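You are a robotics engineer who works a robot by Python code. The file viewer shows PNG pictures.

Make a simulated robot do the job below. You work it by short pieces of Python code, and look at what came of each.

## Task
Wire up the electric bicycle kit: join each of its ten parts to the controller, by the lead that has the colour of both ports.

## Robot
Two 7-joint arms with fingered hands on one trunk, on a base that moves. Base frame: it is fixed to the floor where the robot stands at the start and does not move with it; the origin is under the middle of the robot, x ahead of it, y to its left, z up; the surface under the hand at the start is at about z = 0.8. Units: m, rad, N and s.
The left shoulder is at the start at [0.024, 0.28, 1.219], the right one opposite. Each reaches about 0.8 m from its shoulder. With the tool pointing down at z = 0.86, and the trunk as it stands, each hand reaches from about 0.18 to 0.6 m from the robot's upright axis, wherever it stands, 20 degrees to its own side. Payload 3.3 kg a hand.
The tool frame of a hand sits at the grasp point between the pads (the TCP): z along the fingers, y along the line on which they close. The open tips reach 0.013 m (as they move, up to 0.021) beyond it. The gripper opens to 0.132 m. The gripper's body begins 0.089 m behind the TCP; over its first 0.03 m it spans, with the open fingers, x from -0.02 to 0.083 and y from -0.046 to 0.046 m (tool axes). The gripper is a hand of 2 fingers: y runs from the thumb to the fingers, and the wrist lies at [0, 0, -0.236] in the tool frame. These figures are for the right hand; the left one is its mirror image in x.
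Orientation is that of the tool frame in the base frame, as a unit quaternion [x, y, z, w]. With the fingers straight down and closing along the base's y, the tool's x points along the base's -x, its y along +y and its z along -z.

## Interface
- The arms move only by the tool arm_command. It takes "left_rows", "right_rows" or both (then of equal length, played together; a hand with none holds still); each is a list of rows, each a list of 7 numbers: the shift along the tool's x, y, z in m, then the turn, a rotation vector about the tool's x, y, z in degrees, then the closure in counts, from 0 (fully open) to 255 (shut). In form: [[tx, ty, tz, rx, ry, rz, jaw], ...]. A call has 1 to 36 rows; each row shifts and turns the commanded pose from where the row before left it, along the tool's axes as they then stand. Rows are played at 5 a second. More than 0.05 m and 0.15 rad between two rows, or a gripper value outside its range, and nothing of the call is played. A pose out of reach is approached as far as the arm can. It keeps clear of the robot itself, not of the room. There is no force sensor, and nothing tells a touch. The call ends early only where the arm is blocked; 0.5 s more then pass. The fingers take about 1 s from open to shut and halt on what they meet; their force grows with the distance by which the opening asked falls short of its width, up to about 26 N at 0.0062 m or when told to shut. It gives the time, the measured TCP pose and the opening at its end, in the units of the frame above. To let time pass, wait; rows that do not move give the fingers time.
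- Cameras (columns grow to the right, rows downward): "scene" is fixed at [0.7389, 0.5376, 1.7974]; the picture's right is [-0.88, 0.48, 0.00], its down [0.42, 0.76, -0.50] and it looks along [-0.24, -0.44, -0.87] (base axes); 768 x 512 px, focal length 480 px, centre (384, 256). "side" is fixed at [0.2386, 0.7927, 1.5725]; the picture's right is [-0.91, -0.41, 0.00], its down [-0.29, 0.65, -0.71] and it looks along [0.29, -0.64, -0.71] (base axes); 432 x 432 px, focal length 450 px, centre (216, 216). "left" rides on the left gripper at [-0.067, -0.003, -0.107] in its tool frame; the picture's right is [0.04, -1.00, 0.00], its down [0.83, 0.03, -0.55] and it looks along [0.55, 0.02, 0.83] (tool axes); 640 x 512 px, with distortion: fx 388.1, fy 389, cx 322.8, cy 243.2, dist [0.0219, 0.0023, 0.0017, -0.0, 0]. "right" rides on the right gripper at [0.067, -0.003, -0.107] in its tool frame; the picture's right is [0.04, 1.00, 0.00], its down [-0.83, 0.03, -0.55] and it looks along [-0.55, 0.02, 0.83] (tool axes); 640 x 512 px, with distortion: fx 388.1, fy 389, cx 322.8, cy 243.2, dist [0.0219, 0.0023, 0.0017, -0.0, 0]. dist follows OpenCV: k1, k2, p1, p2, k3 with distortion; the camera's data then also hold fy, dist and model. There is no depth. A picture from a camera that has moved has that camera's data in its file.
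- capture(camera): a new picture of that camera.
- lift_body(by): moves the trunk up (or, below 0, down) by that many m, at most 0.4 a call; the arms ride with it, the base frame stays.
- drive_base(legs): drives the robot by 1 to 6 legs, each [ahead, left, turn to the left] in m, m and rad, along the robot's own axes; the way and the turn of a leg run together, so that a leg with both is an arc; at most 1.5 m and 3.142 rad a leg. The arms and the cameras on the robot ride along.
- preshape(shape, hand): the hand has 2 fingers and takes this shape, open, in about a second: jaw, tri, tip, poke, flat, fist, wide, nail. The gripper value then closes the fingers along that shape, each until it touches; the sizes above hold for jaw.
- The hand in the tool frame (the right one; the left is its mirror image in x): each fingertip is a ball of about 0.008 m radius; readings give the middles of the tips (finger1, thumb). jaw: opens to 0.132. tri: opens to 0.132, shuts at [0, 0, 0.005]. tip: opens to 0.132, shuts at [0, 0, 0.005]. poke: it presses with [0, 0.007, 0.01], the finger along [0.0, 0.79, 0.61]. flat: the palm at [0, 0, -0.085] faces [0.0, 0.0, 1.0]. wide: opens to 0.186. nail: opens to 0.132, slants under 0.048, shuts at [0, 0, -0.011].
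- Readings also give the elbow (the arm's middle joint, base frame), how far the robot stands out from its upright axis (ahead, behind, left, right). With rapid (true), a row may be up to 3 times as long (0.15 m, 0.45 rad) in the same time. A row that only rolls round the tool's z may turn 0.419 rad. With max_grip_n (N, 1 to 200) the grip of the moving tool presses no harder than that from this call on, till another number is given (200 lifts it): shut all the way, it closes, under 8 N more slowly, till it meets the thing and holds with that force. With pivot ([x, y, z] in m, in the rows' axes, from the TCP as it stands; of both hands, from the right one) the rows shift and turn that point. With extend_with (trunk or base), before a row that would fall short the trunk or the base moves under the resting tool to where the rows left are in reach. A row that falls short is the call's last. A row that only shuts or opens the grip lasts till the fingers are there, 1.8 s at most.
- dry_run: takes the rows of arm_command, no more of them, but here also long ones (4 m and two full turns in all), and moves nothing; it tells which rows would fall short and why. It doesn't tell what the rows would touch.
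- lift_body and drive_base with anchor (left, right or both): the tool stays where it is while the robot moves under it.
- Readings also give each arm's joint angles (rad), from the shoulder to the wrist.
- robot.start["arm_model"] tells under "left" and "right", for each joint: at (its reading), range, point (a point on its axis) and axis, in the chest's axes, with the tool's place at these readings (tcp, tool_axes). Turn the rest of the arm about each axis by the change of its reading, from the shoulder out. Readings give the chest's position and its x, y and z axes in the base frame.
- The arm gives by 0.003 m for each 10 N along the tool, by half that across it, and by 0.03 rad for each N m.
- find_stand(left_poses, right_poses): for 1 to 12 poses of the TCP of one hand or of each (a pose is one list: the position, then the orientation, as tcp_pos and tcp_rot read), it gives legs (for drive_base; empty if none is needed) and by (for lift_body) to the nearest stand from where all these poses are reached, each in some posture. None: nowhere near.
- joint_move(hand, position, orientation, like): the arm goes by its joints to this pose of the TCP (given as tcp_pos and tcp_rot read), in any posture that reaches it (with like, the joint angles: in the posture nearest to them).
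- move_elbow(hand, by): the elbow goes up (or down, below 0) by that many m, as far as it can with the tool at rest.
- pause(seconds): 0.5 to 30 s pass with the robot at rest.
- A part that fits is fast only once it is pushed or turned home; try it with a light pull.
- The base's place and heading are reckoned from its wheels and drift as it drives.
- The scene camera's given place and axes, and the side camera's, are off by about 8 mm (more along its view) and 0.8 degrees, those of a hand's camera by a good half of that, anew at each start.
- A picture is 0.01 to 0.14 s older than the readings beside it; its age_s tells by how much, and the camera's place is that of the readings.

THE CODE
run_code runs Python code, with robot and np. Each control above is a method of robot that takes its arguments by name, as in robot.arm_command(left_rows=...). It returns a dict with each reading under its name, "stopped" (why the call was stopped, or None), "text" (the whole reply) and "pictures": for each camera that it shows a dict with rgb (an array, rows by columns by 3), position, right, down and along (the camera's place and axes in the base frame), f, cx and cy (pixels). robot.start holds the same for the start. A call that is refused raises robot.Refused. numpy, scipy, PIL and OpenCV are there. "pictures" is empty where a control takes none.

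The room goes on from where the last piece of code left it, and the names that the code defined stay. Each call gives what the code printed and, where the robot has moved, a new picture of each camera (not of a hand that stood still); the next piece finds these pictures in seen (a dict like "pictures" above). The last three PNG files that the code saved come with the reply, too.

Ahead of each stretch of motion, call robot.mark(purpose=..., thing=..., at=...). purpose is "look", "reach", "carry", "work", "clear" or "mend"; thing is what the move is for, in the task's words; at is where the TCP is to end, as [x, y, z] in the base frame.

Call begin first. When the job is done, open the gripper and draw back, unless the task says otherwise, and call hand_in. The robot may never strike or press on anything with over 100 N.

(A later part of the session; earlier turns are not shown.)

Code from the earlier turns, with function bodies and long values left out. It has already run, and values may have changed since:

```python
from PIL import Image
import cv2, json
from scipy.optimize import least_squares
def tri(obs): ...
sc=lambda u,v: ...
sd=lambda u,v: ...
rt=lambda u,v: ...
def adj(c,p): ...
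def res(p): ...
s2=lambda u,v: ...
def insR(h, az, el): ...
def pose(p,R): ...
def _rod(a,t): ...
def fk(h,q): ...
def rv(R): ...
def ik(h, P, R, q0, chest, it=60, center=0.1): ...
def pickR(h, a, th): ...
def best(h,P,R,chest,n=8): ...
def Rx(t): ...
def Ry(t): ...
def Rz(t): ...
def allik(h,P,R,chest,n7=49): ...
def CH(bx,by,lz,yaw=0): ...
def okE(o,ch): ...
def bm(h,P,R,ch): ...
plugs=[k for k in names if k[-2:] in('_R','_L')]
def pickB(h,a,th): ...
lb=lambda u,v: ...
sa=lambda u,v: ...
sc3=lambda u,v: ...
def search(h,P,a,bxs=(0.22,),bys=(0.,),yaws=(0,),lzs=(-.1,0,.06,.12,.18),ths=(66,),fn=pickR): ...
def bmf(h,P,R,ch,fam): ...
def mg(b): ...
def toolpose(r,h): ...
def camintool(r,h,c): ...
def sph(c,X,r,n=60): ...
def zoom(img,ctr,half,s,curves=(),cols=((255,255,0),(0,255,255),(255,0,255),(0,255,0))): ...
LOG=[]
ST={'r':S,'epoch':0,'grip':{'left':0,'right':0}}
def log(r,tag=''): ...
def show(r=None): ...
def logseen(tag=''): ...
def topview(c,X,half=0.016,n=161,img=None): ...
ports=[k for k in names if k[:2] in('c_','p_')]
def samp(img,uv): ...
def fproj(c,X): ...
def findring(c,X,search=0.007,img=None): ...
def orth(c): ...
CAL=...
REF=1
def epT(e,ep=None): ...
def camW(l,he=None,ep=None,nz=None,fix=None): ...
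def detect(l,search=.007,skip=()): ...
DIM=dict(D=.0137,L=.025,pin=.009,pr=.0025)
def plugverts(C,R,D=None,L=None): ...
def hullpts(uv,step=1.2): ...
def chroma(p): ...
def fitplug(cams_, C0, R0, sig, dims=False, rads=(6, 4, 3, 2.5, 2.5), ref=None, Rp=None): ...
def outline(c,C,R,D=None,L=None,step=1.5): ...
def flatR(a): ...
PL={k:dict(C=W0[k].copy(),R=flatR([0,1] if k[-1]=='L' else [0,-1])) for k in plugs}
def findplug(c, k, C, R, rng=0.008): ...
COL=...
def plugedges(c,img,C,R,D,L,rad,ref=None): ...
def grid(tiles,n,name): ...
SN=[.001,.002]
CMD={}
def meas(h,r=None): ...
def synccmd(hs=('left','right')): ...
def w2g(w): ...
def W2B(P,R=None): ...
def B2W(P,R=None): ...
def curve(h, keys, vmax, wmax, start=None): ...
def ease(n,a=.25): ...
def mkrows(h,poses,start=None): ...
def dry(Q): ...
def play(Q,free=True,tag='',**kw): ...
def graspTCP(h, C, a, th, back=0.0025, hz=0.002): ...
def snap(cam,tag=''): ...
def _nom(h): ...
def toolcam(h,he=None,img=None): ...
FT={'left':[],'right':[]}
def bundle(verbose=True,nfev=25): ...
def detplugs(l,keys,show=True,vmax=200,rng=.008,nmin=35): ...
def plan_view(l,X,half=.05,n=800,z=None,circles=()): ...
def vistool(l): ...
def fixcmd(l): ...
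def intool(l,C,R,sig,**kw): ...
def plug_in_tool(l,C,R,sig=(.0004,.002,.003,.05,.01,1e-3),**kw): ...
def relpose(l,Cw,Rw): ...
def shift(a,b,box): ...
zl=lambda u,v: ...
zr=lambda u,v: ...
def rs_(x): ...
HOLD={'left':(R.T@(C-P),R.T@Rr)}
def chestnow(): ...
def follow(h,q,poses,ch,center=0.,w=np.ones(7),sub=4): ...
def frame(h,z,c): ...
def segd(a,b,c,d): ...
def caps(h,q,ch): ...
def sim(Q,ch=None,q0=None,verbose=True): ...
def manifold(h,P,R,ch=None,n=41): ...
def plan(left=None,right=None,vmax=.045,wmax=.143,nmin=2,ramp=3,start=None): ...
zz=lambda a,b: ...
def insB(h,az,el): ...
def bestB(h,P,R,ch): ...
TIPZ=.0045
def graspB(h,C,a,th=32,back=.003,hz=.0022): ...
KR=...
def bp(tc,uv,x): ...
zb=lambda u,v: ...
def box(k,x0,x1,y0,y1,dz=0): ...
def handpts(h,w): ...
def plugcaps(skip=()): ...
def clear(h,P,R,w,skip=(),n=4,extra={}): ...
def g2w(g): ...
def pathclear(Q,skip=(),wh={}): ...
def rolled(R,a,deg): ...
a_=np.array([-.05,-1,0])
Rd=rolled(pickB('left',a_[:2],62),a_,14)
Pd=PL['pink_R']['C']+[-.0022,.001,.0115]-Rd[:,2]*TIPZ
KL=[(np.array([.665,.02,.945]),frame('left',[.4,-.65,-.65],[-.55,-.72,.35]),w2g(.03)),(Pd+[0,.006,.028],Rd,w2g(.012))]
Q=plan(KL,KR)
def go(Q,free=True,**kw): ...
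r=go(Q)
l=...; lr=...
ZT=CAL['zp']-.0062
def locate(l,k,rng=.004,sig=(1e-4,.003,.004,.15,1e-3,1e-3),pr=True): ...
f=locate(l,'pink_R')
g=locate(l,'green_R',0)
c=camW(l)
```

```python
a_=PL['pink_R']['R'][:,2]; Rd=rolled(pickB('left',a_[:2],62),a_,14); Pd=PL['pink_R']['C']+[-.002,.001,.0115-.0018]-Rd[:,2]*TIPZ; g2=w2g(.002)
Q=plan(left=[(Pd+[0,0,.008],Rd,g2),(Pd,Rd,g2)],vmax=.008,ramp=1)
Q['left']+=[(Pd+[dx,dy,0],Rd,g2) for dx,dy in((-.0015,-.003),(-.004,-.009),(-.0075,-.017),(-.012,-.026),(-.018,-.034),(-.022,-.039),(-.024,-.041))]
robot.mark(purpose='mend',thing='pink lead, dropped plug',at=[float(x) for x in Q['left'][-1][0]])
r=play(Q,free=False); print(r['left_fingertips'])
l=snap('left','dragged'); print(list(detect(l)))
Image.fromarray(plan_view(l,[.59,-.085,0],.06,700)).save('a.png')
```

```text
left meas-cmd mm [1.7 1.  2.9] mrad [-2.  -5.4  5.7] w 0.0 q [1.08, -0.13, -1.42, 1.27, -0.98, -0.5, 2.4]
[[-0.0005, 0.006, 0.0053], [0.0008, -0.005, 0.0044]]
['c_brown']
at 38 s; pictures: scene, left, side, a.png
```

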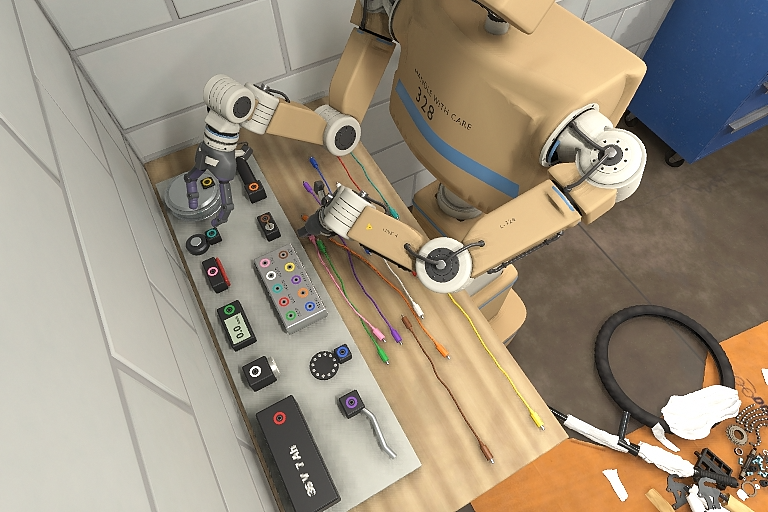

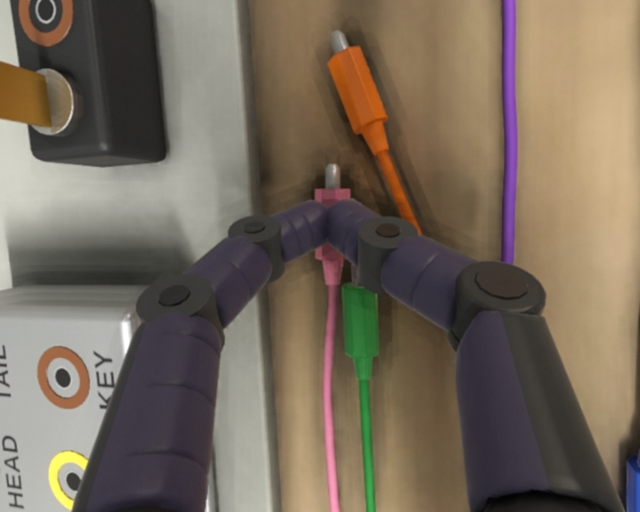

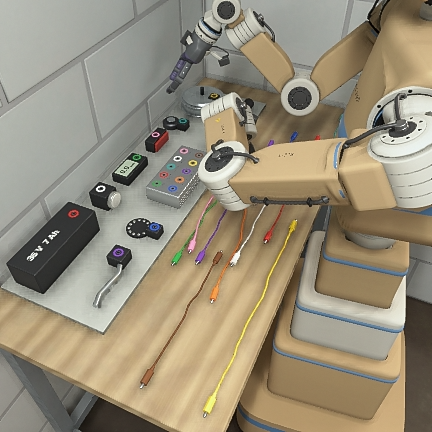

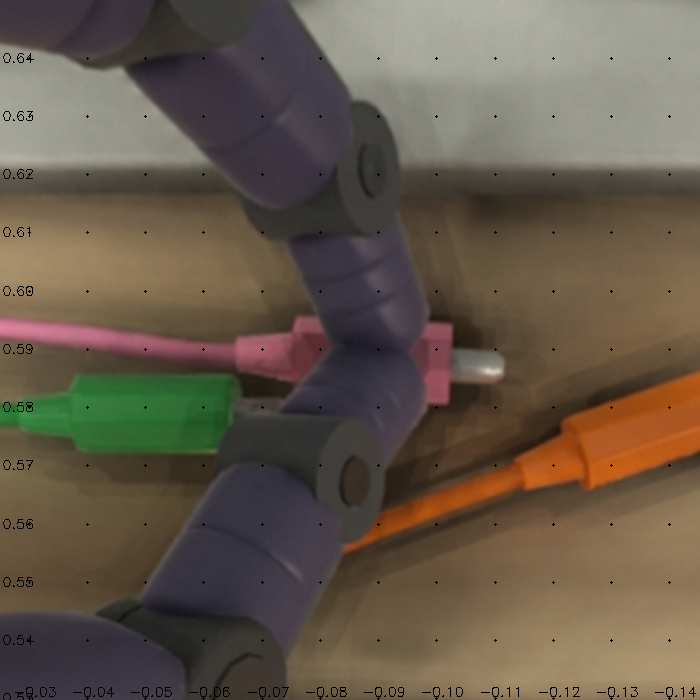

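```python
def solve1(l,extra=()):
    # pose of this one picture from the rings in it (map fixed); extra: (world point, pixel, sd)
    pts=[(CAL['W'][k],v[0],.15 if v[1]>125 else .35) for k,v in l.get('rings',{}).items()]+[(PL[k]['C'],u,.6) for k,u in l.get('plugs',{}).items()]+list(extra)
    if not pts: l['nz']=np.zeros(6); return 0
    X=np.array([p[0] for p in pts]);U=np.array([p[1] for p in pts]);sd=np.array([p[2] for p in pts])[:,None]; sg=np.r_[[SN[0]]*3,[SN[1]]*3]
    def f(x):
        e=((fproj(camW(l,nz=x*sg),X)-U)/sd).ravel(); return np.r_[e/(1+(e/4)**2)**.25,x]
    s=least_squares(f,np.zeros(6)); l['nz']=s.x*sg; return np.round(np.abs(fproj(camW(l),X)-U).max(),2)
for q in LOG:
    if q.get('rings') and q['cam'] in('left','right'):
        if 'nz' not in q: solve1(q)
        c=camW(q)
        for k in list(q['rings']):
            e=fproj(c,CAL['W'][k])-q['rings'][k][0]
            if np.abs(e).max()>.9: print('drop',q['tag'],q['cam'],k,np.round(e,1),q['rings'][k][1]); q['rings'].pop(k)
detplugs(l,['orange_R'],True,480,.003); print(solve1(l)); 
PL['pink_R']['C']=np.array([.5878,-.089,CAL['zp']]); f=locate(l,'pink_R',0); PL['pink_R'].update(C=f['C'],R=f['R']); PL['green_R'].update(C=g['C'],moved=True)
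print('tool',np.round(vistool(l)[0],4),'cmd',np.round(CMD['left'][0],4))
oc={'orangecord':((.5535,-.078,ZT+.002),(.568,-.113,ZT+.004),.002)}
for th in(38,42,46,50):
    P,R=graspB('left',f['C'],f['R'][:2,2],th,back=.002,hz=.003); print(th,clear('left',P,R,.0145,['pink_R'],5,oc))
```

```text
drop hover pink_R b left c_brown [-0.2 -2.1] 122
drop hover pink_R b left c_pink [-0.6 -2. ] 142
drop hover pink_R b left c_white [-0.5 -1.1] 137
drop wait right p_pink [ 1.8 -3.7] 138
drop wait right p_green [ 2.2 -3.2] 144
left dragged orange_R [ 1.4  0.7 -0. ] yaw 2.4 148 0.15
0.46
pink_R [ 0.587  -0.0884  0.8064] moved [-0.8  0.6 -0. ] axis [-0.041 -0.999 -0.   ] 4 0.15
tool [ 0.5839 -0.0875  0.824 ] cmd [ 0.5827 -0.0889  0.82  ]
38 [(-2.1, 'plate', 'fknuck'), (0.5, 'table', 'fnail'), (2.8, 'ctrl', 'fmid'), (4.4, 'green_R.pin', 'tdist'), (5.0, 'orangecord', 'tnail')]
42 [(-1.1, 'plate', 'fknuck'), (0.2, 'table', 'fnail'), (2.9, 'ctrl', 'fmid'), (4.7, 'green_R.pin', 'tdist'), (4.9, 'orangecord', 'tnail')]
46 [(-0.1, 'plate', 'fknuck'), (-0.1, 'table', 'fnail'), (3.0, 'ctrl', 'fmid'), (4.8, 'green_R.pin', 'tball'), (4.9, 'orangecord', 'tnail')]
50 [(-0.4, 'table', 'fnail'), (0.8, 'plate', 'fknuck'), (3.1, 'ctrl', 'fmid'), (4.8, 'green_R.pin', 'tball'), (4.9, 'orangecord', 'tnail')]
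at 38 s; pictures: none, as the robot has not moved
```

```python
def bundle(verbose=True):
    Ls=[l for l in LOG if l.get('rings') or l.get('plugs')]; Hs=[l for l in Ls if l['cam'] in('left','right')]; eps=[e for e in CAL['ep'] if e!=REF]
    x=np.concatenate([np.concatenate([CAL['W'][k] for k in ports]),np.concatenate([CAL['P'][k] for k in plugs]),[CAL['zp']],CAL['he']['left'],CAL['he']['right'],CAL['fix']['scene'],CAL['fix']['side']]+[CAL['ep'][e] for e in eps]+[l.get('nz',np.zeros(6)) for l in Hs]); ng=len(x)-6*len(Hs)
    def un(x):
        W=dict(zip(ports,x[:60].reshape(-1,3))); P=dict(zip(plugs,x[60:100].reshape(-1,2))); i=101
        he={'left':x[i:i+6],'right':x[i+6:i+12]}; fix={'scene':x[i+12:i+18],'side':x[i+18:i+24]}; i+=24; ep={REF:np.zeros(3)}
        for e in eps: ep[e]=x[i:i+3]; i+=3
        return W,P,x[100],he,fix,ep,x[i:].reshape(-1,6)
    def fo(x,tags=False):
        W,P,zp,he,fix,ep,nz=un(x); r=[]; j=0; own=[]
        for l in Ls:
            hand=l['cam'] in he; c=camW(l,he,ep,nz[j] if hand else None,fix); n0=len(r)
            if l.get('rings'):
                ks=list(l['rings']); r.append(((fproj(c,np.array([W[k] for k in ks]))-np.array([l['rings'][k][0] for k in ks]))/np.array([.15 if l['rings'][k][1]>128 and hand else .35 for k in ks])[:,None]).ravel())
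            if l.get('plugs'):
                ks=list(l['plugs']); r.append(((fproj(c,np.array([[*P[k],zp] for k in ks]))-np.array([l['plugs'][k] for k in ks]))/(.5 if hand else .6)).ravel())
            if tags: own+=[j if hand else -1]*sum(len(a) for a in r[n0:])
            j+=hand
        return np.array(own) if tags else np.concatenate(r)
    def fp(x):
        W,P,zp,he,fix,ep,nz=un(x); Wc=np.array([W[k] for k in ports[:10]])
        pr=[(Wc[:,2]-Wc[:,2].mean())/.00005,[(np.linalg.norm(Wc[i+4]-Wc[i])-.144)/.00005 for i in(0,5)],(nz/np.r_[[SN[0]]*3,[SN[1]]*3]).ravel()]+[he[h]/np.r_[[.002]*3,[.007]*3] for h in he]+[fix[h]/np.r_[[.006]*3,[.009]*3] for h in fix]+[ep[e]/[.01,.01,.02] for e in eps]
        for h in he: pr.append(((fproj(toolcam(h,he[h]),np.array([a for a,b in FT[h]]))-np.array([b for a,b in FT[h]]))/1.3).ravel())
        return np.concatenate(pr)
    own=fo(x,True); r0=fo(x); p0=fp(x); J=np.zeros((len(r0),len(x))); Jp=np.zeros((len(p0),len(x)))
    for i in range(len(x)):
        y=x.copy(); y[i]+=1e-6; Jp[:,i]=(fp(y)-p0)/1e-6
        if i<ng: J[:,i]=(fo(y)-r0)/1e-6
    for k in range(6):
        y=x.copy(); y[ng+k::6]+=1e-6; d=(fo(y)-r0)/1e-6; m=own>=0; J[np.nonzero(m)[0],ng+6*own[m]+k]=d[m]
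    for it in range(12):
        r0=fo(x); p0=fp(x); w=1/(1+(r0/(30 if it<2 else 3))**2); H=(J.T*w)@J+Jp.T@Jp+1e-2*np.eye(len(x)); x=x-np.linalg.solve(H,J.T@(w*r0)+Jp.T@p0)
    W,P,zp,he,fix,ep,nz=un(x); CAL.update(W=W,P=P,zp=zp,he=he,fix=fix,ep=ep)
    for l,n in zip(Hs,nz): l['nz']=n
    for k in plugs:
        if not PL[k].get('moved'): PL[k]['C']=np.array([*P[k],zp])
    if verbose:
        r0=fo(x); print('rms %.2f max %.1f zp %.4f'%(np.sqrt(np.mean(r0**2)),np.abs(r0).max(),zp),'c_pink',np.round(W['c_pink'],4),'he',{h:np.round(v*1e3,1).tolist() for h,v in he.items()},'nz rms',np.round(np.sqrt((nz**2).mean(0))*1e3,2))
def solve1(l,extra=()):
    pts=[(CAL['W'][k],v[0],.15 if v[1]>125 else .35) for k,v in l.get('rings',{}).items()]+[(np.array([*CAL['P'][k],CAL['zp']]),u,.6) for k,u in l.get('plugs',{}).items()]+list(extra)
    if not pts: l['nz']=np.zeros(6); return 0
    X=np.array([p[0] for p in pts]);U=np.array([p[1] for p in pts]);sd=np.array([p[2] for p in pts])[:,None]; sg=np.r_[[SN[0]]*3,[SN[1]]*3]; x=np.zeros(6)
    f=lambda x:((fproj(camW(l,nz=x*sg),X)-U)/sd).ravel(); J=np.array([(f(np.eye(6)[i]*.01)-f(x))/.01 for i in range(6)]).T
    for it in range(10):
        r0=f(x); w=1/(1+(r0/(50 if it<2 else 3))**2); x=x-np.linalg.solve((J.T*w)@J+np.eye(6),J.T@(w*r0)+x)
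    l['nz']=x*sg; return np.round(np.abs(fproj(camW(l),X)-U).max(),2)
def refcol(c,C,R,col):
    B=fproj(c,plugverts(C,R)[0]); g=np.random.RandomState(0).dirichlet(np.ones(16)*.3,500)@B; p=samp(c['rgb'].astype(np.float32),g); d=np.linalg.norm(chroma(p)-chroma(np.array(COL[col],float)),axis=1)
    return np.median(p[d<=np.percentile(d,30)],0)
def locate(l,k,rng=.004,sig=(1e-4,.003,.004,.15,1e-3,1e-3),pr=True):
    c=camW(l); C=PL[k]['C'].copy(); C[2]=CAL['zp']; C=findplug(c,k,C,PL[k]['R'],rng) if rng else C
    f=fitplug([c],C,PL[k]['R'],list(sig),rads=(8,6,4,3,2.5,2.5),ref=refcol(c,C,PL[k]['R'],k.split('_')[0]))
    if pr: print(k,np.round(f['C'],4),'moved',np.round((f['C']-PL[k]['C'])*1e3,1),'axis',np.round(f['R'][:,2],3),f['n'],round(f['med'],2))
    return f
for q in LOG:
    if q['tag'] in('hover pink_R b','wait'): q.pop('nz',None); detect(q)
DIM['L']=.0253
bundle(); ZT=CAL['zp']-.0062
PL['pink_R']['C']=np.array([.5878,-.089,CAL['zp']]); f=locate(l,'pink_R',0); PL['pink_R'].update(C=f['C'],R=f['R'])
print('tool',np.round(vistool(l)[0],4),'cmd',np.round(CMD['left'][0],4)); print([(q['tag'],np.round(vistool(q)[0]-q['cmd'][q['cam']][0],4).tolist()) for q in LOG[-4:] if 'nz' in q])
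c=camW(l); Image.fromarray(zoom(c['rgb'],(335,220),70,5,[outline(c,f['C'],f['R'])])).save('a.png')
```

```text
rms 0.30 max 1.5 zp 0.8064 c_pink [ 0.7146 -0.0445  0.8518] he {'left': [-2.5, -0.9, -2.9, -11.1, -2.7, 1.9], 'right': [0.7, -2.3, 2.2, -8.7, -6.9, -6.3]} nz rms [0.67 0.6  0.87 0.64 0.76 0.63]
pink_R [ 0.5867 -0.089   0.8064] moved [-1.1  0.  -0. ] axis [-0.019 -1.    -0.   ] 1 0.05
tool [ 0.5842 -0.0874  0.8235] cmd [ 0.5827 -0.0889  0.82  ]
[('nails nail', [0.0007, 0.0004, -0.0016]), ('hover pink_R b', [0.0002, 0.0003, 0.0007]), ('wait', [-0.0012, -0.001, -0.0008]), ('dragged', [0.0015, 0.0015, 0.0035])]
at 38 s; pictures: a.png
```

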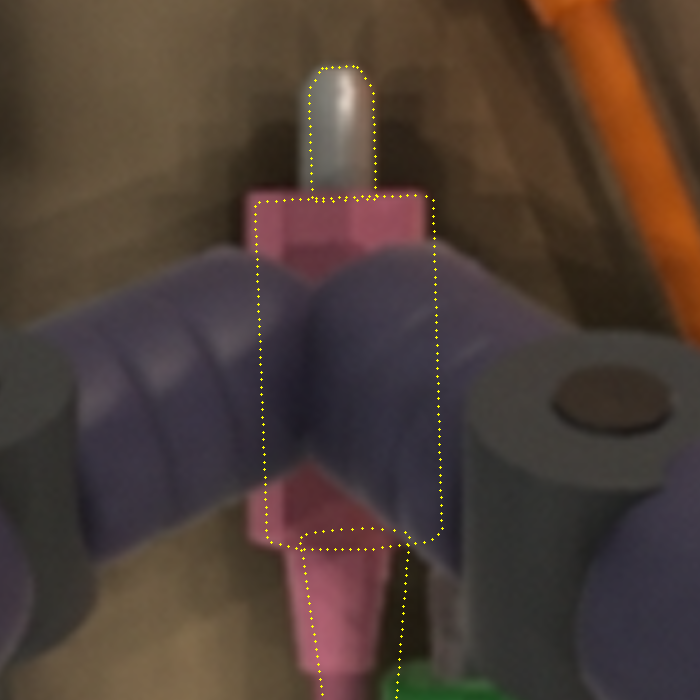

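```python
C,R_=np.array([.5872,-.0893,CAL['zp']]),flatR([-.04,-1]); ref=refcol(c,C,R_,'pink'); print(ref,chroma(ref))
img=c['rgb'].astype(np.float32)
for rad in(8,6,4,3,2.5): print(rad,len(plugedges(c,img,C,R_,DIM['D'],DIM['L'],rad,ref)[0]))
for uv in((318,192),(311,192),(346,192),(354,192),(332,186),(320,184),(318,254),(311,254)): print(uv,img[uv[1],uv[0]],np.round(chroma(img[uv[1],uv[0]]),3))
```

```text
[78.13756 57.78478 67.58832] [0.37634049 0.29136398 0.33229552 0.41089484]
8 3
6 2
4 1
3 1
2.5 0
(318, 192) [143.  79.  91.] [0.444 0.261 0.295 0.439]
(311, 192) [44. 34. 24.] [0.406 0.333 0.261 0.37 ]
(346, 192) [147.  77.  87.] [0.458 0.256 0.285 0.439]
(354, 192) [55. 42. 29.] [0.414 0.333 0.253 0.382]
(332, 186) [90. 84. 80.] [0.352 0.331 0.317 0.425]
(320, 184) [40. 31. 20.] [0.409 0.339 0.252 0.363]
(318, 254) [142.  81.  90.] [0.441 0.266 0.292 0.439]
(311, 254) [65. 53. 39.] [0.399 0.337 0.264 0.395]
at 38 s; pictures: none, as the robot has not moved
```

```python
def refcol(c,C,R,col):
    B=fproj(c,plugverts(C,R)[0]); g=np.random.RandomState(0).dirichlet(np.ones(16)*.3,600)@B; p=samp(c['rgb'].astype(np.float32),g)
    if col=='white': s=p.min(1)
    else:
        u=chroma(np.array(COL[col],float))[:3]-1/3; u/=np.linalg.norm(u); v=chroma(p)[:,:3]-1/3; a=v@u; s=np.minimum(a,.8*np.linalg.norm(chroma(np.array(COL[col],float))[:3]-1/3)+.03)-1.2*np.linalg.norm(v-a[:,None]*u,axis=1)+.01*np.log(p.sum(1)+1)
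    return np.median(p[s>=np.percentile(s,78)],0)
PL['pink_R'].update(C=C,R=R_); f=locate(l,'pink_R',0); PL['pink_R'].update(C=f['C'],R=f['R'])
Pg,Rg=graspB('left',f['C']+[-.0005,0,0],f['R'][:2,2],48,back=.002,hz=.003)
print(clear('left',Pg,Rg,.0145,['pink_R'],4,oc))
P,R=CMD['left']; go_=w2g(.0148)
Q={'left':[(P+[0,0,.003],R,ST['grip']['left']),(P+[0.0005,0,.006],R,w2g(.008))]}
Q['left']+=plan(left=[(Pg+[0,0,.008],Rg,go_)],start={'left':Q['left'][-1][:2]},ramp=1)['left']
Q['left']=[(p,r_,g_ if i<2 else go_) for i,(p,r_,g_) in enumerate(Q['left'])]+[(Pg+[0,0,.003],Rg,go_),(Pg,Rg,go_)]
pathclear(Q,['pink_R']); print(len(Q['left']))
if f['n']>30:
    robot.mark(purpose='reach',thing='pink lead, first plug',at=[float(x) for x in Pg])
    r=play(Q,free=False); print(r['left_fingertips'])
    l=snap('left','at pink_R c'); print(list(detect(l))); detplugs(l,['orange_R'],True,480,.003); print(solve1(l)); f=locate(l,'pink_R',0)
    P,R=vistool(l); print('balls rel. plug (up,side,along)',[np.round(f['R'].T@(P+R@x-f['C'])*1e3,1) for x in np.array(r['left_fingertips'])])
    c=camW(l); Image.fromarray(zoom(c['rgb'],(335,220),70,5,[outline(c,f['C'],f['R'])])).save('a.png')
```

```text
pink_R [ 0.5877 -0.0895  0.8064] moved [ 0.5 -0.2 -0. ] axis [-0.051 -0.999 -0.   ] 29 0.1
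[(-0.3, 'table', 'fnail'), (0.3, 'plate', 'fknuck'), (2.5, 'ctrl', 'fmid'), (4.7, 'orangecord', 'tnail')]
left least clearance ((-0.3, 'table', 'fnail'), 7) end (-0.3, 'table', 'fnail')
8
at 38 s; pictures: none, as the robot has not moved
```

```python
robot.mark(purpose='reach',thing='pink lead, first plug',at=[float(x) for x in Pg])
r=play(Q,free=False); print(r['left_fingertips'])
l=snap('left','at pink_R c'); print(list(detect(l))); detplugs(l,['orange_R'],True,480,.003); print(solve1(l)); f=locate(l,'pink_R',0)
P,R=vistool(l); print('balls rel. plug (up,side,along)',[np.round(f['R'].T@(P+R@x-f['C'])*1e3,1) for x in np.array(r['left_fingertips'])])
c=camW(l); Image.fromarray(zoom(c['rgb'],(335,220),70,5,[outline(c,f['C'],f['R'])])).save('a.png')
```

```text
left meas-cmd mm [ 0.3 -0.7  3. ] mrad [-0.3  3.6  0.9] w 0.0149 q [1.05, -0.11, -1.32, 0.93, -0.98, -0.02, 2.17]
[[-0.0003, 0.014, 0.0053], [-0.0004, -0.0169, 0.0043]]
[]
left at pink_R c orange_R [ 0.   2.5 -0. ] yaw 1.9 141 0.34
0
pink_R [ 0.585  -0.0885  0.8063] moved [-2.7  1.  -0. ] axis [-0.103 -0.995 -0.   ] 143 0.29
balls rel. plug (up,side,along) [array([  1.8, -15.1,  -1.4]), array([ 2.7, 15.7, -0.3])]
at 40 s; pictures: scene, left, side, a.png
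```

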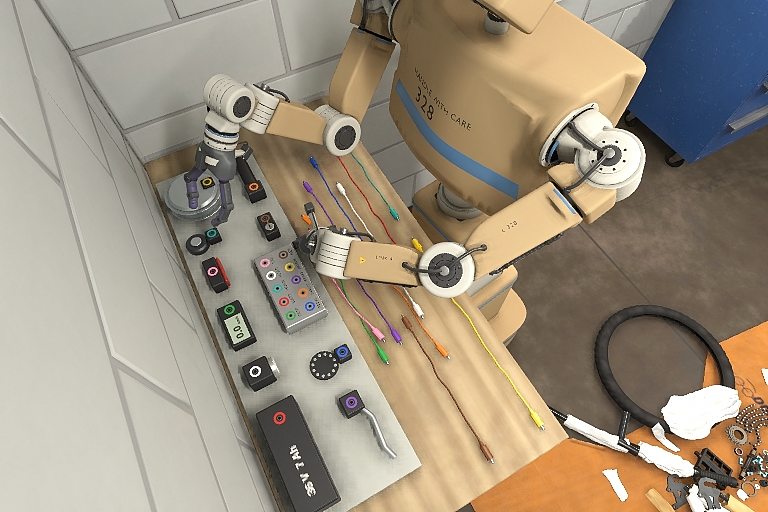

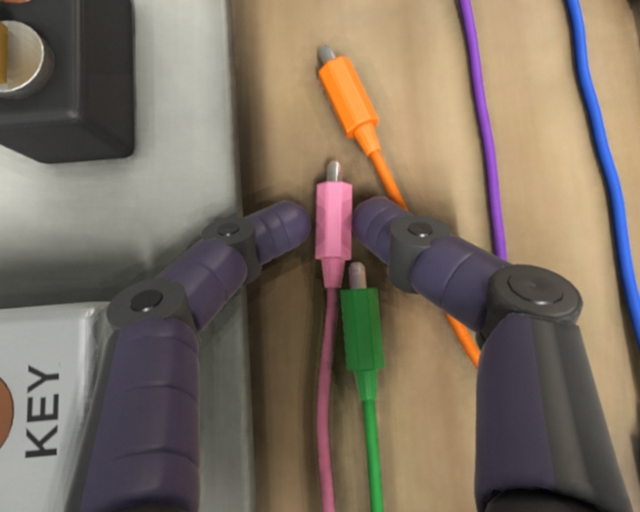

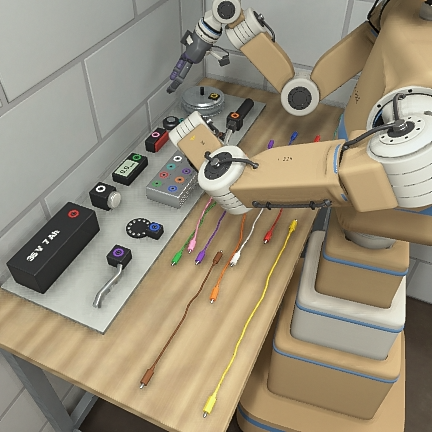

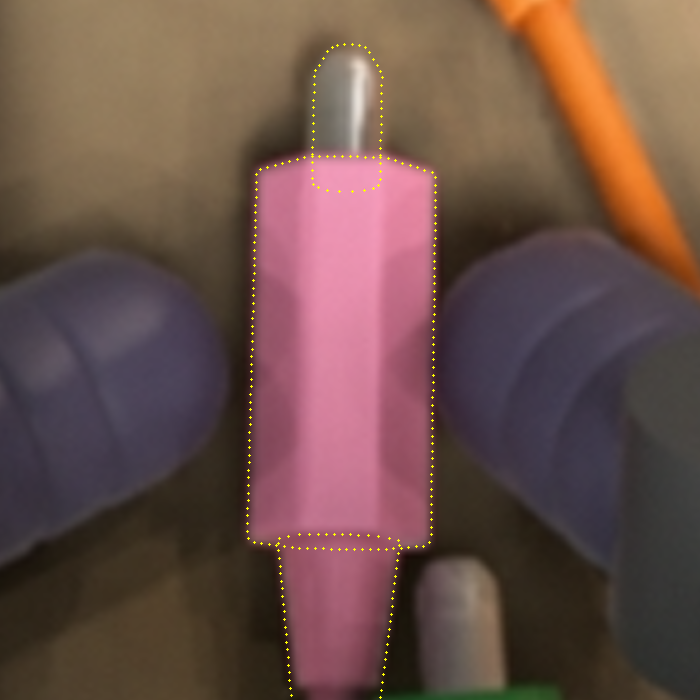

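```python
ff=fitplug([c],f['C'],f['R'],[1e-5,.002,.002,.1,1e-3,1e-3],dims=True,rads=(4,3,2.5),ref=refcol(c,f['C'],f['R'],'pink')); print('dims',ff['D'],ff['L'],ff['med'])
for q,k in((LOG[-2],'orange_R'),(l,'orange_R')):
    cq=camW(q); g_=locate(q,k,0,pr=False); ff=fitplug([cq],g_['C'],g_['R'],[1e-5,.002,.002,.1,1e-3,1e-3],dims=True,rads=(4,3,2.5)); print(q['tag'],ff['D'],ff['L'],ff['med'])
Ct,Rt=relpose(l,f['C'],f['R']); l0=l
P,R=CMD['left']
r=play({'left':[(P,R,255)]},free=False,max_grip_n=10); print(r['left_fingertips'])
l1=snap('left','closed')
robot.mark(purpose='carry',thing='pink lead',at=[0.70,0.02,1.25])
r=play({'left':[(P+[0,0,z],R,255) for z in(.004,.009,.014)]},free=False); print(r['left_fingertips'])
l=snap('left','lifted')
def inhand(l,C,R,col,sig=(.002,.002,.002,.1,.15,.15),rads=(8,6,4,3,2.5,2.5)):
    tc=toolcam(l['cam'],img=l['c']['rgb']); f=fitplug([tc],C,R,list(sig),rads=rads,ref=refcol(tc,C,R,col)); f['tc']=tc; return f
tl=[]
for q in(l0,l1,l):
    f=inhand(q,Ct,Rt,'pink'); print(q['tag'],'C',np.round(f['C']*1e3,1),'axis',np.round(f['R'][:,2],3),'d',np.round(f['d'][:3]*1e3,1),np.round(np.degrees(f['d'][3:]),1),f['n'],round(f['med'],2)); tl.append(zoom(q['c']['rgb'],(332,222),(45,72),5,[outline(f['tc'],f['C'],f['R'])]))
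grid(tl,3,'a.png')
```

```text
dims 0.012123326676804195 0.025470549744170075 0.06834299910634956
dragged 0.012343527533823577 0.02570818974104083 0.06967259600453696
at pink_R c 0.012023048738131595 0.025253284406931902 0.027443037701915942
left meas-cmd mm [ 0.5 -0.9  3. ] mrad [-2.1  5.5  1.7] w 0.0097 q [1.05, -0.11, -1.32, 0.93, -0.98, -0.02, 2.17]
[[-0.0008, 0.0128, 0.005], [0.0002, -0.0131, 0.0038]]
left meas-cmd mm [ 0.1 -1.6 -0.3] mrad [2.4 4.5 3.6] w 0.0097 q [1.07, -0.1, -1.3, 0.98, -1.01, -0.04, 2.2]
[[0.0002, 0.0106, 0.005], [-0.0003, -0.0136, 0.0048]]
at pink_R c C [ 1.1 -1.   8.5] axis [-0.728 -0.053  0.683] d [-1.5 -0.2  0.4] [ 0. -1.  5.] 144 0.09
closed C [-0.  -0.8  6.4] axis [-0.761 -0.039  0.647] d [ 0.8 -0.4 -0.1] [1.  1.7 6.2] 78 0.2
lifted C [ 0.9 -0.3  7.1] axis [-0.73  -0.016  0.684] d [-0.3 -0.9 -0.3] [ 2.1 -1.2  9.7] 106 0.13
at 41 s; pictures: scene, left, side, a.png
```

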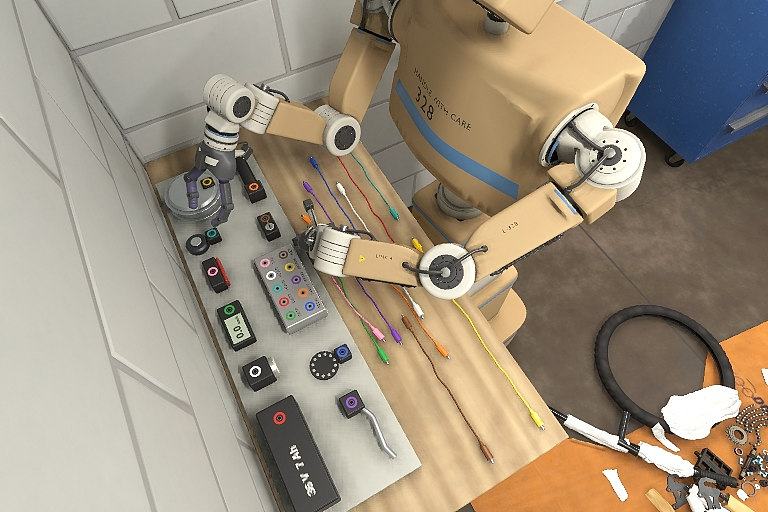

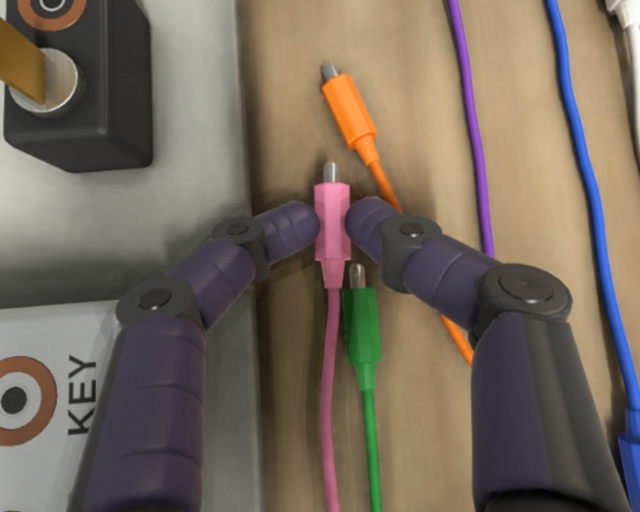

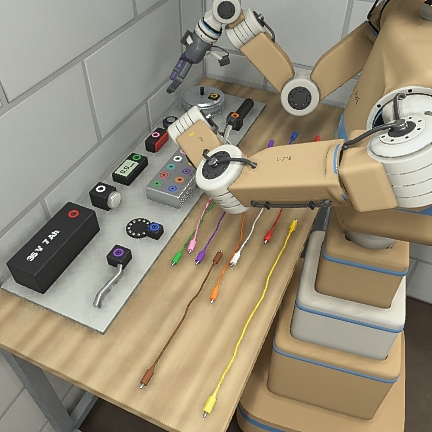

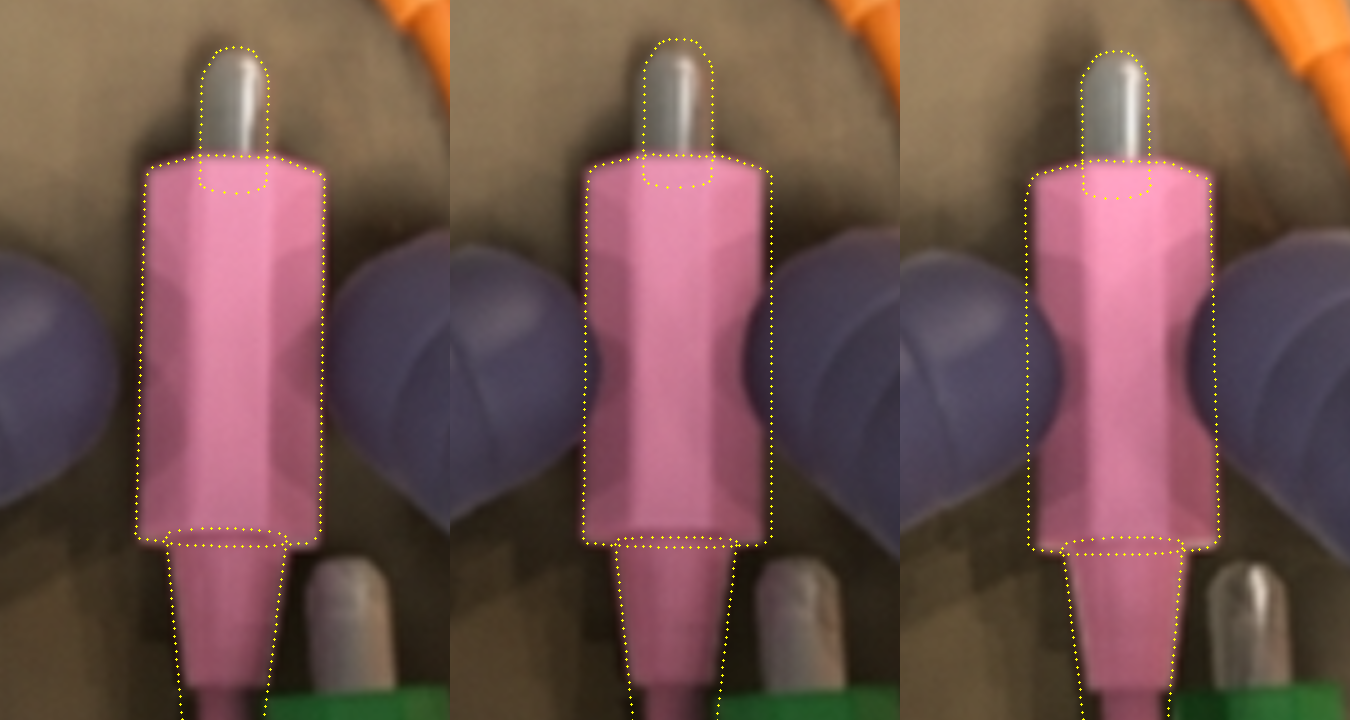

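```python
DIM.update(D=.0121,L=.0254,pin=.0097)
def tipgap(l):
    im=l['c']['rgb'].astype(np.float32); return im[200:245,300:365]
r=robot.pause(seconds=2.0); log(r); print(r['left_width'],r['left_fingertips']); l2=snap('left','held 2s')
print('plug',shift(l['c']['rgb'],l2['c']['rgb'],(320,158,344,200)),'finger',shift(l['c']['rgb'],l2['c']['rgb'],(215,215,262,245)),'thumb',shift(l['c']['rgb'],l2['c']['rgb'],(385,215,440,245)))
tl=[]
for q in(l1,l,l2):
    f=inhand(q,Ct,Rt,'pink',(.002,.002,.002,.1,.1,.01)); print(q['tag'],'C',np.round(f['C']*1e3,1),'axis',np.round(f['R'][:,2],3),'d',np.round(f['d'][:3]*1e3,1),np.round(np.degrees(f['d'][3:]),1),f['n'],round(f['med'],2)); tl.append(zoom(q['c']['rgb'],(332,222),(45,72),4,[outline(f['tc'],f['C'],f['R'])]))
grid(tl,3,'a.png')
```

```text
0.0097 [[0.0002, 0.0106, 0.005], [-0.0003, -0.0136, 0.0048]]
plug [-0.08 -0.04  1.  ] finger [-0.1   0.03  0.99] thumb [-0.04  0.01  1.  ]
closed C [ 0.6 -0.6  7.5] axis [-0.735 -0.038  0.677] d [-0.3 -0.7  0.2] [ 0.9 -0.5 -0. ] 120 0.1
lifted C [ 0.7 -0.7  6.9] axis [-0.735 -0.016  0.678] d [-0.1 -0.5 -0.3] [ 2.2 -0.5  0. ] 106 0.12
held 2s C [ 0.7 -0.7  6.9] axis [-0.736 -0.015  0.677] d [-0.  -0.5 -0.3] [ 2.2 -0.5  0. ] 106 0.12
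at 44 s; pictures: scene, side, a.png
```

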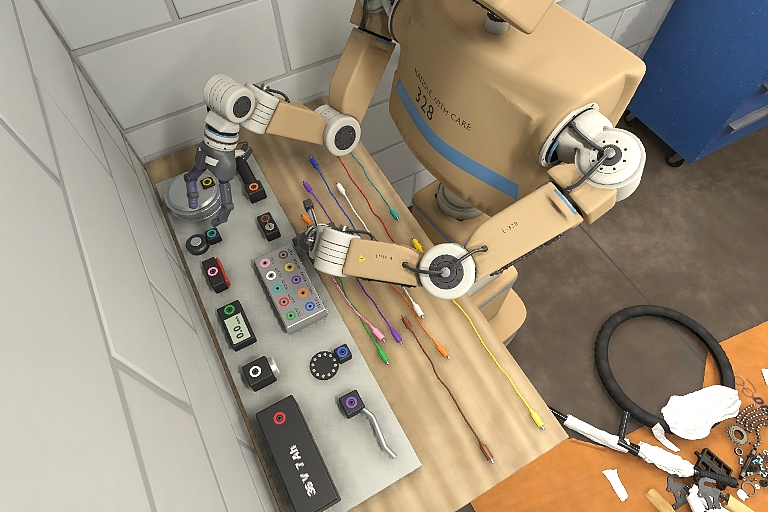

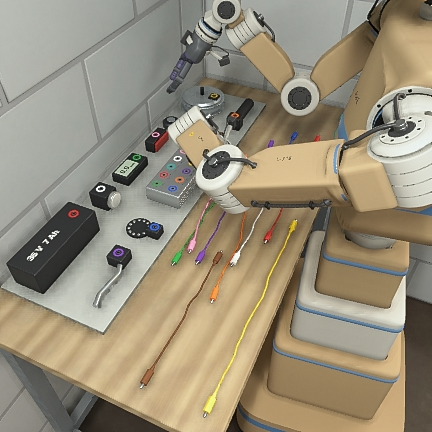

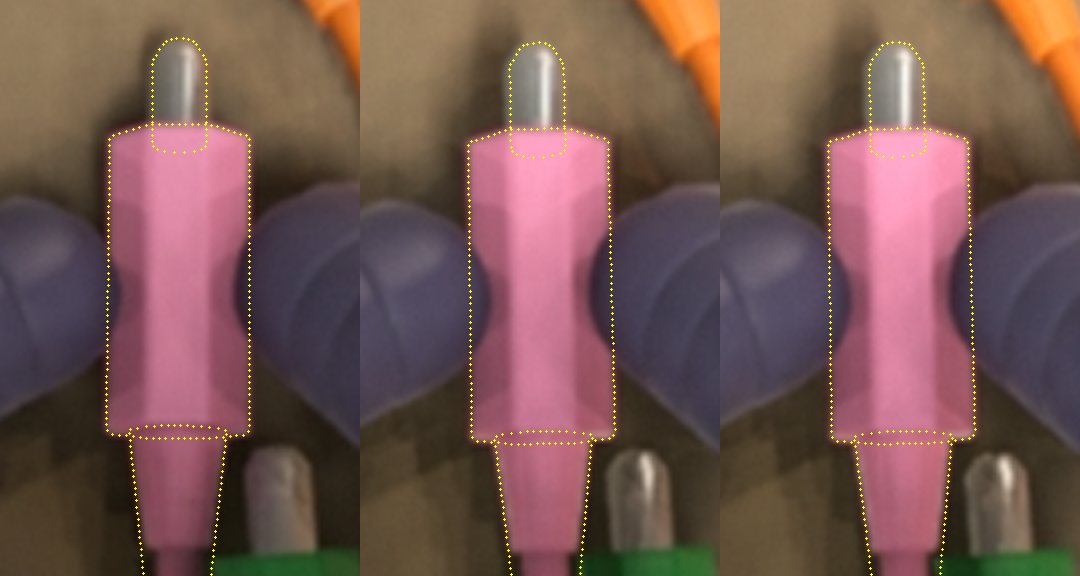

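```python
HOLD['left']=(f['C'],f['R']); PL['pink_R']['gone']=True; PL['pink_L']['gone']=True
KL=[(np.array([.588,-.055,.92]),frame('left',[0,-.75,-.66],[0,-.66,.75]),255),(np.array([.59,.04,1.07]),frame('left',[.15,-.85,-.5],[0,-.5,.85]),255),(np.array([.63,.08,1.18]),frame('left',[.4,-.85,-.35],[0,-.3,.95]),255),(np.array([.745,.04,1.25]),frame('left',[.6,-.75,-.25],[0,0,1]),255)]
KR=[(np.array([.76,-.10,1.0]),insB('right',25,55),w2g(.05)),(np.array([.685,-.01,.99]),insB('right',35,55),w2g(.05))]
Q=plan(KL,KR,vmax=.03,wmax=.1,ramp=4); _=sim(Q); pathclear(Q,wh={'left':.01})
```

```text
left rows 22 err 0.0000 margin 0.02 (row 16 q7) end [1.3, 0.12, -0.39, 1.5, -1.25, -0.44, 2.86] elbow y 0.26..0.44 zmin 1.08
right rows 22 err 0.0000 margin 0.10 (row 15 q6) end [0.53, -0.21, -0.4, 1.96, 0.11, -1.9, -1.68] elbow y -0.19..-0.18 zmin 0.98
arm gap min 0.086 at row 6, end 0.127
left least clearance ((7.5, 'ctrl', 'fmid'), 0) end (116.1, 'wall', 'fknuck')
right least clearance ((82.3, 'wall', 'tnail'), 0) end (93.8, 'head', 'fnail')
at 44 s; pictures: none, as the robot has not moved
```

```python
KL=[(np.array([.586,-.055,.92]),frame('left',[0,-.72,-.69],[-.15,-.66,.73]),255),(np.array([.59,.04,1.07]),frame('left',[.15,-.8,-.55],[-.55,-.55,.6]),255),(np.array([.63,.08,1.18]),frame('left',[.35,-.82,-.42],[-.75,-.5,.4]),255),(np.array([.735,.035,1.25]),frame('left',[.55,-.75,-.35],[-.75,-.6,.2]),255)]
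KR=[(np.array([.77,-.10,1.0]),insB('right',28,55),w2g(.05)),(np.array([.715,-.005,.985]),insB('right',45,54),w2g(.05))]
Q=plan(KL,KR,vmax=.03,wmax=.1,ramp=4); qe=_=sim(Q); pathclear(Q,wh={'left':.01})
manifold('right',[.755,.06,.955],insB('right',45,54),n=21)
# the later way of the left hand to the port
st={'left':Q['left'][-1][:2],'right':Q['right'][-1][:2]}
manifold('left',CAL['W']['c_pink']+[0,0,.016],insB('left',-40,42.6),n=21)
```

```text
left rows 22 err 0.0000 margin 0.31 (row 0 q2) end [1.67, 0.38, -1.07, 1.53, -0.9, -0.05, 1.86] elbow y 0.26..0.47 zmin 1.08
right rows 22 err 0.0000 margin 0.14 (row 18 q2) end [0.59, -0.26, -0.31, 1.81, 0.44, -1.84, -2.22] elbow y -0.19..-0.17 zmin 1.00
arm gap min 0.083 at row 4, end 0.126
left least clearance ((7.8, 'ctrl', 'fmid'), 0) end (133.7, 'wall', 'fnail')
right least clearance ((80.1, 'head', 'fnail'), 21) end (80.1, 'head', 'fnail')
[[ 0.67 -0.38 -0.16  1.44 -0.11 -1.56 -1.8   0.02  0.44 -0.14  1.02  1.98]
 [ 0.67 -0.4  -0.24  1.44  0.26 -1.55 -2.1   0.    0.44 -0.13  1.02  2.15]
 [ 0.69 -0.37 -0.09  1.42 -0.48 -1.55 -1.5   0.03  0.45 -0.14  1.03  1.93]
 [ 0.75 -0.34 -0.04  1.36 -0.82 -1.53 -1.2   0.06  0.46 -0.15  1.03  1.98]
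 [ 0.82 -0.3  -0.05  1.28 -1.1  -1.47 -0.9   0.11  0.48 -0.16  1.04  2.06]
 [ 0.9  -0.21 -0.16  1.2  -1.3  -1.35 -0.6   0.17  0.5  -0.18  1.06  2.04]
 [ 1.02 -0.07 -0.45  1.17 -1.36 -1.09 -0.3   0.1   0.52 -0.21  1.08  1.81]
 [ 1.21  0.09 -0.9   1.21 -1.28 -0.74  0.    0.19  0.55 -0.24  1.13  1.49]
 [ 1.48  0.17 -1.41  1.29 -1.07 -0.39  0.3   0.4   0.56 -0.26  1.19  1.33]
 [ 1.75  0.14 -1.91  1.37 -0.77 -0.15  0.6   0.54  0.56 -0.25  1.25  1.45]
 [ 1.97  0.   -2.34  1.42 -0.43 -0.    0.9   0.23  0.54 -0.22  1.31  1.82]]
[[ 0.48 -0.31 -0.49  1.29 -0.32 -1.   -1.5   0.09  0.35  0.2   0.99  1.51]
 [ 0.58 -0.2  -0.63  1.27 -0.45 -0.94 -1.2   0.2   0.37  0.23  0.99  1.31]
 [ 0.7  -0.11 -0.82  1.26 -0.54 -0.86 -0.9   0.29  0.4   0.25  1.01  1.17]
 [ 0.85 -0.03 -1.04  1.25 -0.58 -0.75 -0.6   0.37  0.42  0.27  1.03  1.07]
 [ 1.02  0.01 -1.32  1.25 -0.57 -0.63 -0.3   0.41  0.45  0.29  1.07  1.05]
 [ 1.22  0.01 -1.62  1.27 -0.5  -0.52  0.    0.41  0.47  0.29  1.11  1.13]
 [ 1.41 -0.04 -1.93  1.28 -0.4  -0.42  0.3   0.36  0.48  0.28  1.16  1.33]
 [ 1.59 -0.15 -2.24  1.3  -0.25 -0.35  0.6   0.25  0.49  0.25  1.2   1.66]
 [ 1.73 -0.3  -2.54  1.3  -0.09 -0.31  0.9   0.03  0.48  0.22  1.23  2.13]]
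at 44 s; pictures: none, as the robot has not moved
```

```python
manifold('right',*CMD['right'],n=21)
o=allik('right',*CMD['right'],chestnow(),61); qn=o[np.argmin(np.abs(o[:,10]-1.2))][:7]; print(qn)
_=sim(Q,q0={'right':qn})
manifold('right',CAL['W']['p_pink']+[0,0,.016],insB('right',35,54),n=21)
```

```text
[[ 0.67 -0.12 -0.09  1.78  0.13 -1.83 -1.8   0.18  0.46 -0.21  1.01  2.04]
 [ 0.69 -0.25  0.16  1.77 -0.43 -1.84 -1.5   0.15  0.46 -0.18  1.01  2.16]
 [ 0.73  0.01 -0.34  1.75  0.69 -1.86 -2.1   0.15  0.48 -0.24  1.02  2.27]
 [ 0.78 -0.38  0.44  1.71 -0.99 -1.9  -1.2   0.02  0.47 -0.15  1.04  2.63]
 [ 0.86  0.13 -0.61  1.66  1.26 -1.96 -2.4   0.05  0.5  -0.27  1.04  2.89]
 [ 1.93  0.55 -1.94  1.71 -0.95 -0.23  0.9   0.51  0.54 -0.37  1.29  1.6 ]]
[ 1.53528409  0.57259194 -1.3051849   1.63858277 -1.34560704 -0.45806912  0.7       ]
left rows 22 err 0.0000 margin 0.31 (row 0 q2) end [1.67, 0.38, -1.07, 1.53, -0.9, -0.05, 1.86] elbow y 0.26..0.47 zmin 1.08
right rows 22 err 0.0000 margin 0.16 (row 0 q5) end [1.59, 0.42, -1.48, 1.73, -1.14, -0.36, 0.57] elbow y -0.37..-0.33 zmin 1.22
arm gap min 0.091 at row 6, end 0.126
[[ 0.63 -0.18  0.15  1.28 -0.32 -1.31 -1.8   0.22  0.45 -0.2   1.    1.58]
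 [ 0.65 -0.1   0.1   1.24 -0.58 -1.26 -1.5   0.3   0.46 -0.22  1.    1.45]
 [ 0.63 -0.26  0.18  1.29 -0.04 -1.33 -2.1   0.15  0.45 -0.18  1.    1.76]
 [ 0.7   0.   -0.01  1.19 -0.79 -1.18 -1.2   0.4   0.47 -0.25  1.01  1.34]
 [ 0.65 -0.32  0.21  1.28  0.25 -1.32 -2.4   0.08  0.44 -0.17  1.01  2.02]
 [ 0.7  -0.39  0.28  1.25  0.51 -1.28 -2.7   0.01  0.45 -0.15  1.02  2.35]
 [ 0.77  0.12 -0.21  1.15 -0.93 -1.04 -0.9   0.53  0.49 -0.28  1.03  1.2 ]
 [ 0.88  0.26 -0.51  1.13 -0.99 -0.84 -0.6   0.47  0.51 -0.3   1.05  1.03]
 [ 1.04  0.38 -0.91  1.14 -0.95 -0.6  -0.3   0.51  0.53 -0.33  1.09  0.89]
 [ 1.26  0.44 -1.38  1.18 -0.83 -0.37  0.    0.64  0.54 -0.34  1.13  0.86]
 [ 1.49  0.42 -1.86  1.23 -0.63 -0.19  0.3   0.7   0.56 -0.33  1.18  1.01]
 [ 1.68  0.32 -2.31  1.27 -0.38 -0.07  0.6   0.26  0.56 -0.31  1.22  1.33]]
at 44 s; pictures: none, as the robot has not moved
```

```python
KL[2]=(np.array([.635,.06,1.18]),KL[2][1],255); KL[3]=(np.array([.755,-.02,1.25]),KL[3][1],255)
KR=[(np.array([.775,-.115,1.0]),insB('right',23,54),w2g(.05)),(np.array([.73,-.05,.985]),insB('right',27,50),w2g(.05))]
Q=plan(KL,KR,vmax=.028,wmax=.1,ramp=4); qe=sim(Q); pathclear(Q,wh={'left':.01})
robot.mark(purpose='carry',thing='pink lead',at=[0.755,-0.02,1.25])
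r=go(Q)
```

```text
left rows 24 err 0.0000 margin 0.31 (row 0 q2) end [1.71, 0.2, -1.13, 1.34, -0.84, -0.07, 1.82] elbow y 0.26..0.46 zmin 1.08
right rows 24 err 0.0000 margin 0.17 (row 0 q6) end [0.5, -0.16, -0.27, 1.94, -0.0, -1.75, -1.6] elbow y -0.20..-0.19 zmin 0.98
arm gap min 0.087 at row 3, end 0.125
left least clearance ((7.6, 'ctrl', 'fmid'), 0) end (113.7, 'wall', 'fnail')
right least clearance ((81.4, 'wall', 'tnail'), 0) end (113.1, 'head', 'fnail')
left meas-cmd mm [ 0.5 -0.2 -1. ] mrad [-2.1  5.1  3.5] w 0.0002 q [1.64, 0.16, -0.97, 1.32, -0.96, -0.16, 1.74]
right meas-cmd mm [ 0.3 -0.8 -1.6] mrad [-4.9  6.6 -1.9] w 0.0512 q [0.5, -0.17, -0.27, 1.96, -0.03, -1.76, -1.57]
at 49 s; pictures: scene, right, left, side
```

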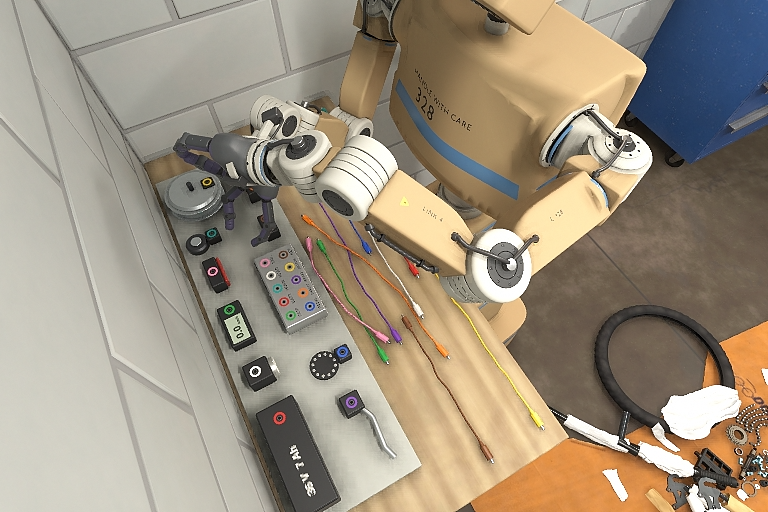

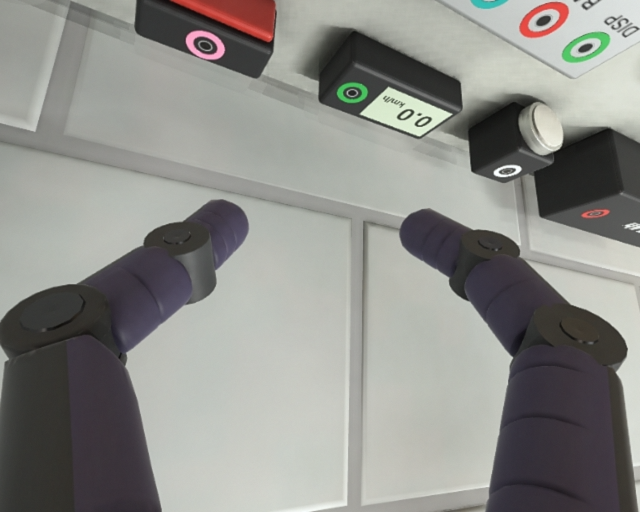

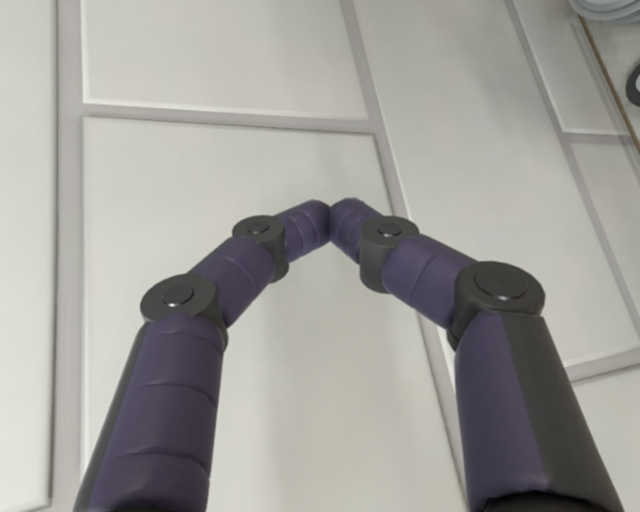

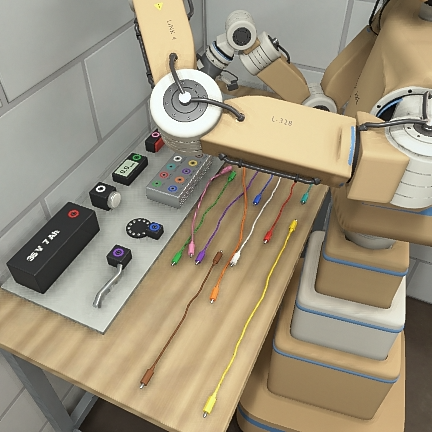

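```python
ls=snap('scene','drop2'); ld=snap('side','drop2'); lr=snap('right','drop2'); ll=snap('left','drop2'); print(list(detect(lr))); print(ST['r']['left_fingertips'])
print(ST['r']['text'][-700:])
Image.fromarray(plan_view(ls,[.56,.07,0],.24,900)).save('a.png')
```

```text
['c_red', 'c_green', 'p_pink', 'p_green', 'p_red']
[[-0.0001, 0.0053, 0.0053], [0.0002, -0.0065, 0.0044]]
 1.2518]
right_tcp_pos: [0.7303, -0.0508, 0.9834]
right_tcp_rot: [-0.219, 0.915, 0.078, 0.329]
right_width: 0.0512
right_shape: jaw
right_fingertips: [[0.0003, 0.0333, 0.0052], [0.0, -0.034, 0.0037]]
right_joint angles: [0.499, -0.168, -0.267, 1.955, -0.033, -1.765, -1.569]
right_elbow: [0.4154, -0.2009, 0.9776]
left joints allow a turn about the tool's z of: [5.76, -1.745]
right joints allow a turn about the tool's z of: [5.236, 0.0]
trunk travel left (down, up): [-0.5, 0.261]
robot x, y, heading: [0.2115, -0.0001, 0.131]
stands out: [0.557, 0.301, 0.377, 0.34]
chest position: [0.2186, -0.0008, 1.2176]
chest axes: [[0.9904, 0.1362, -0.0239], [-0.1363, 0.9907, 0.0], [0.0236, 0.0033, 0.9997]]
at 49 s; pictures: a.png
```

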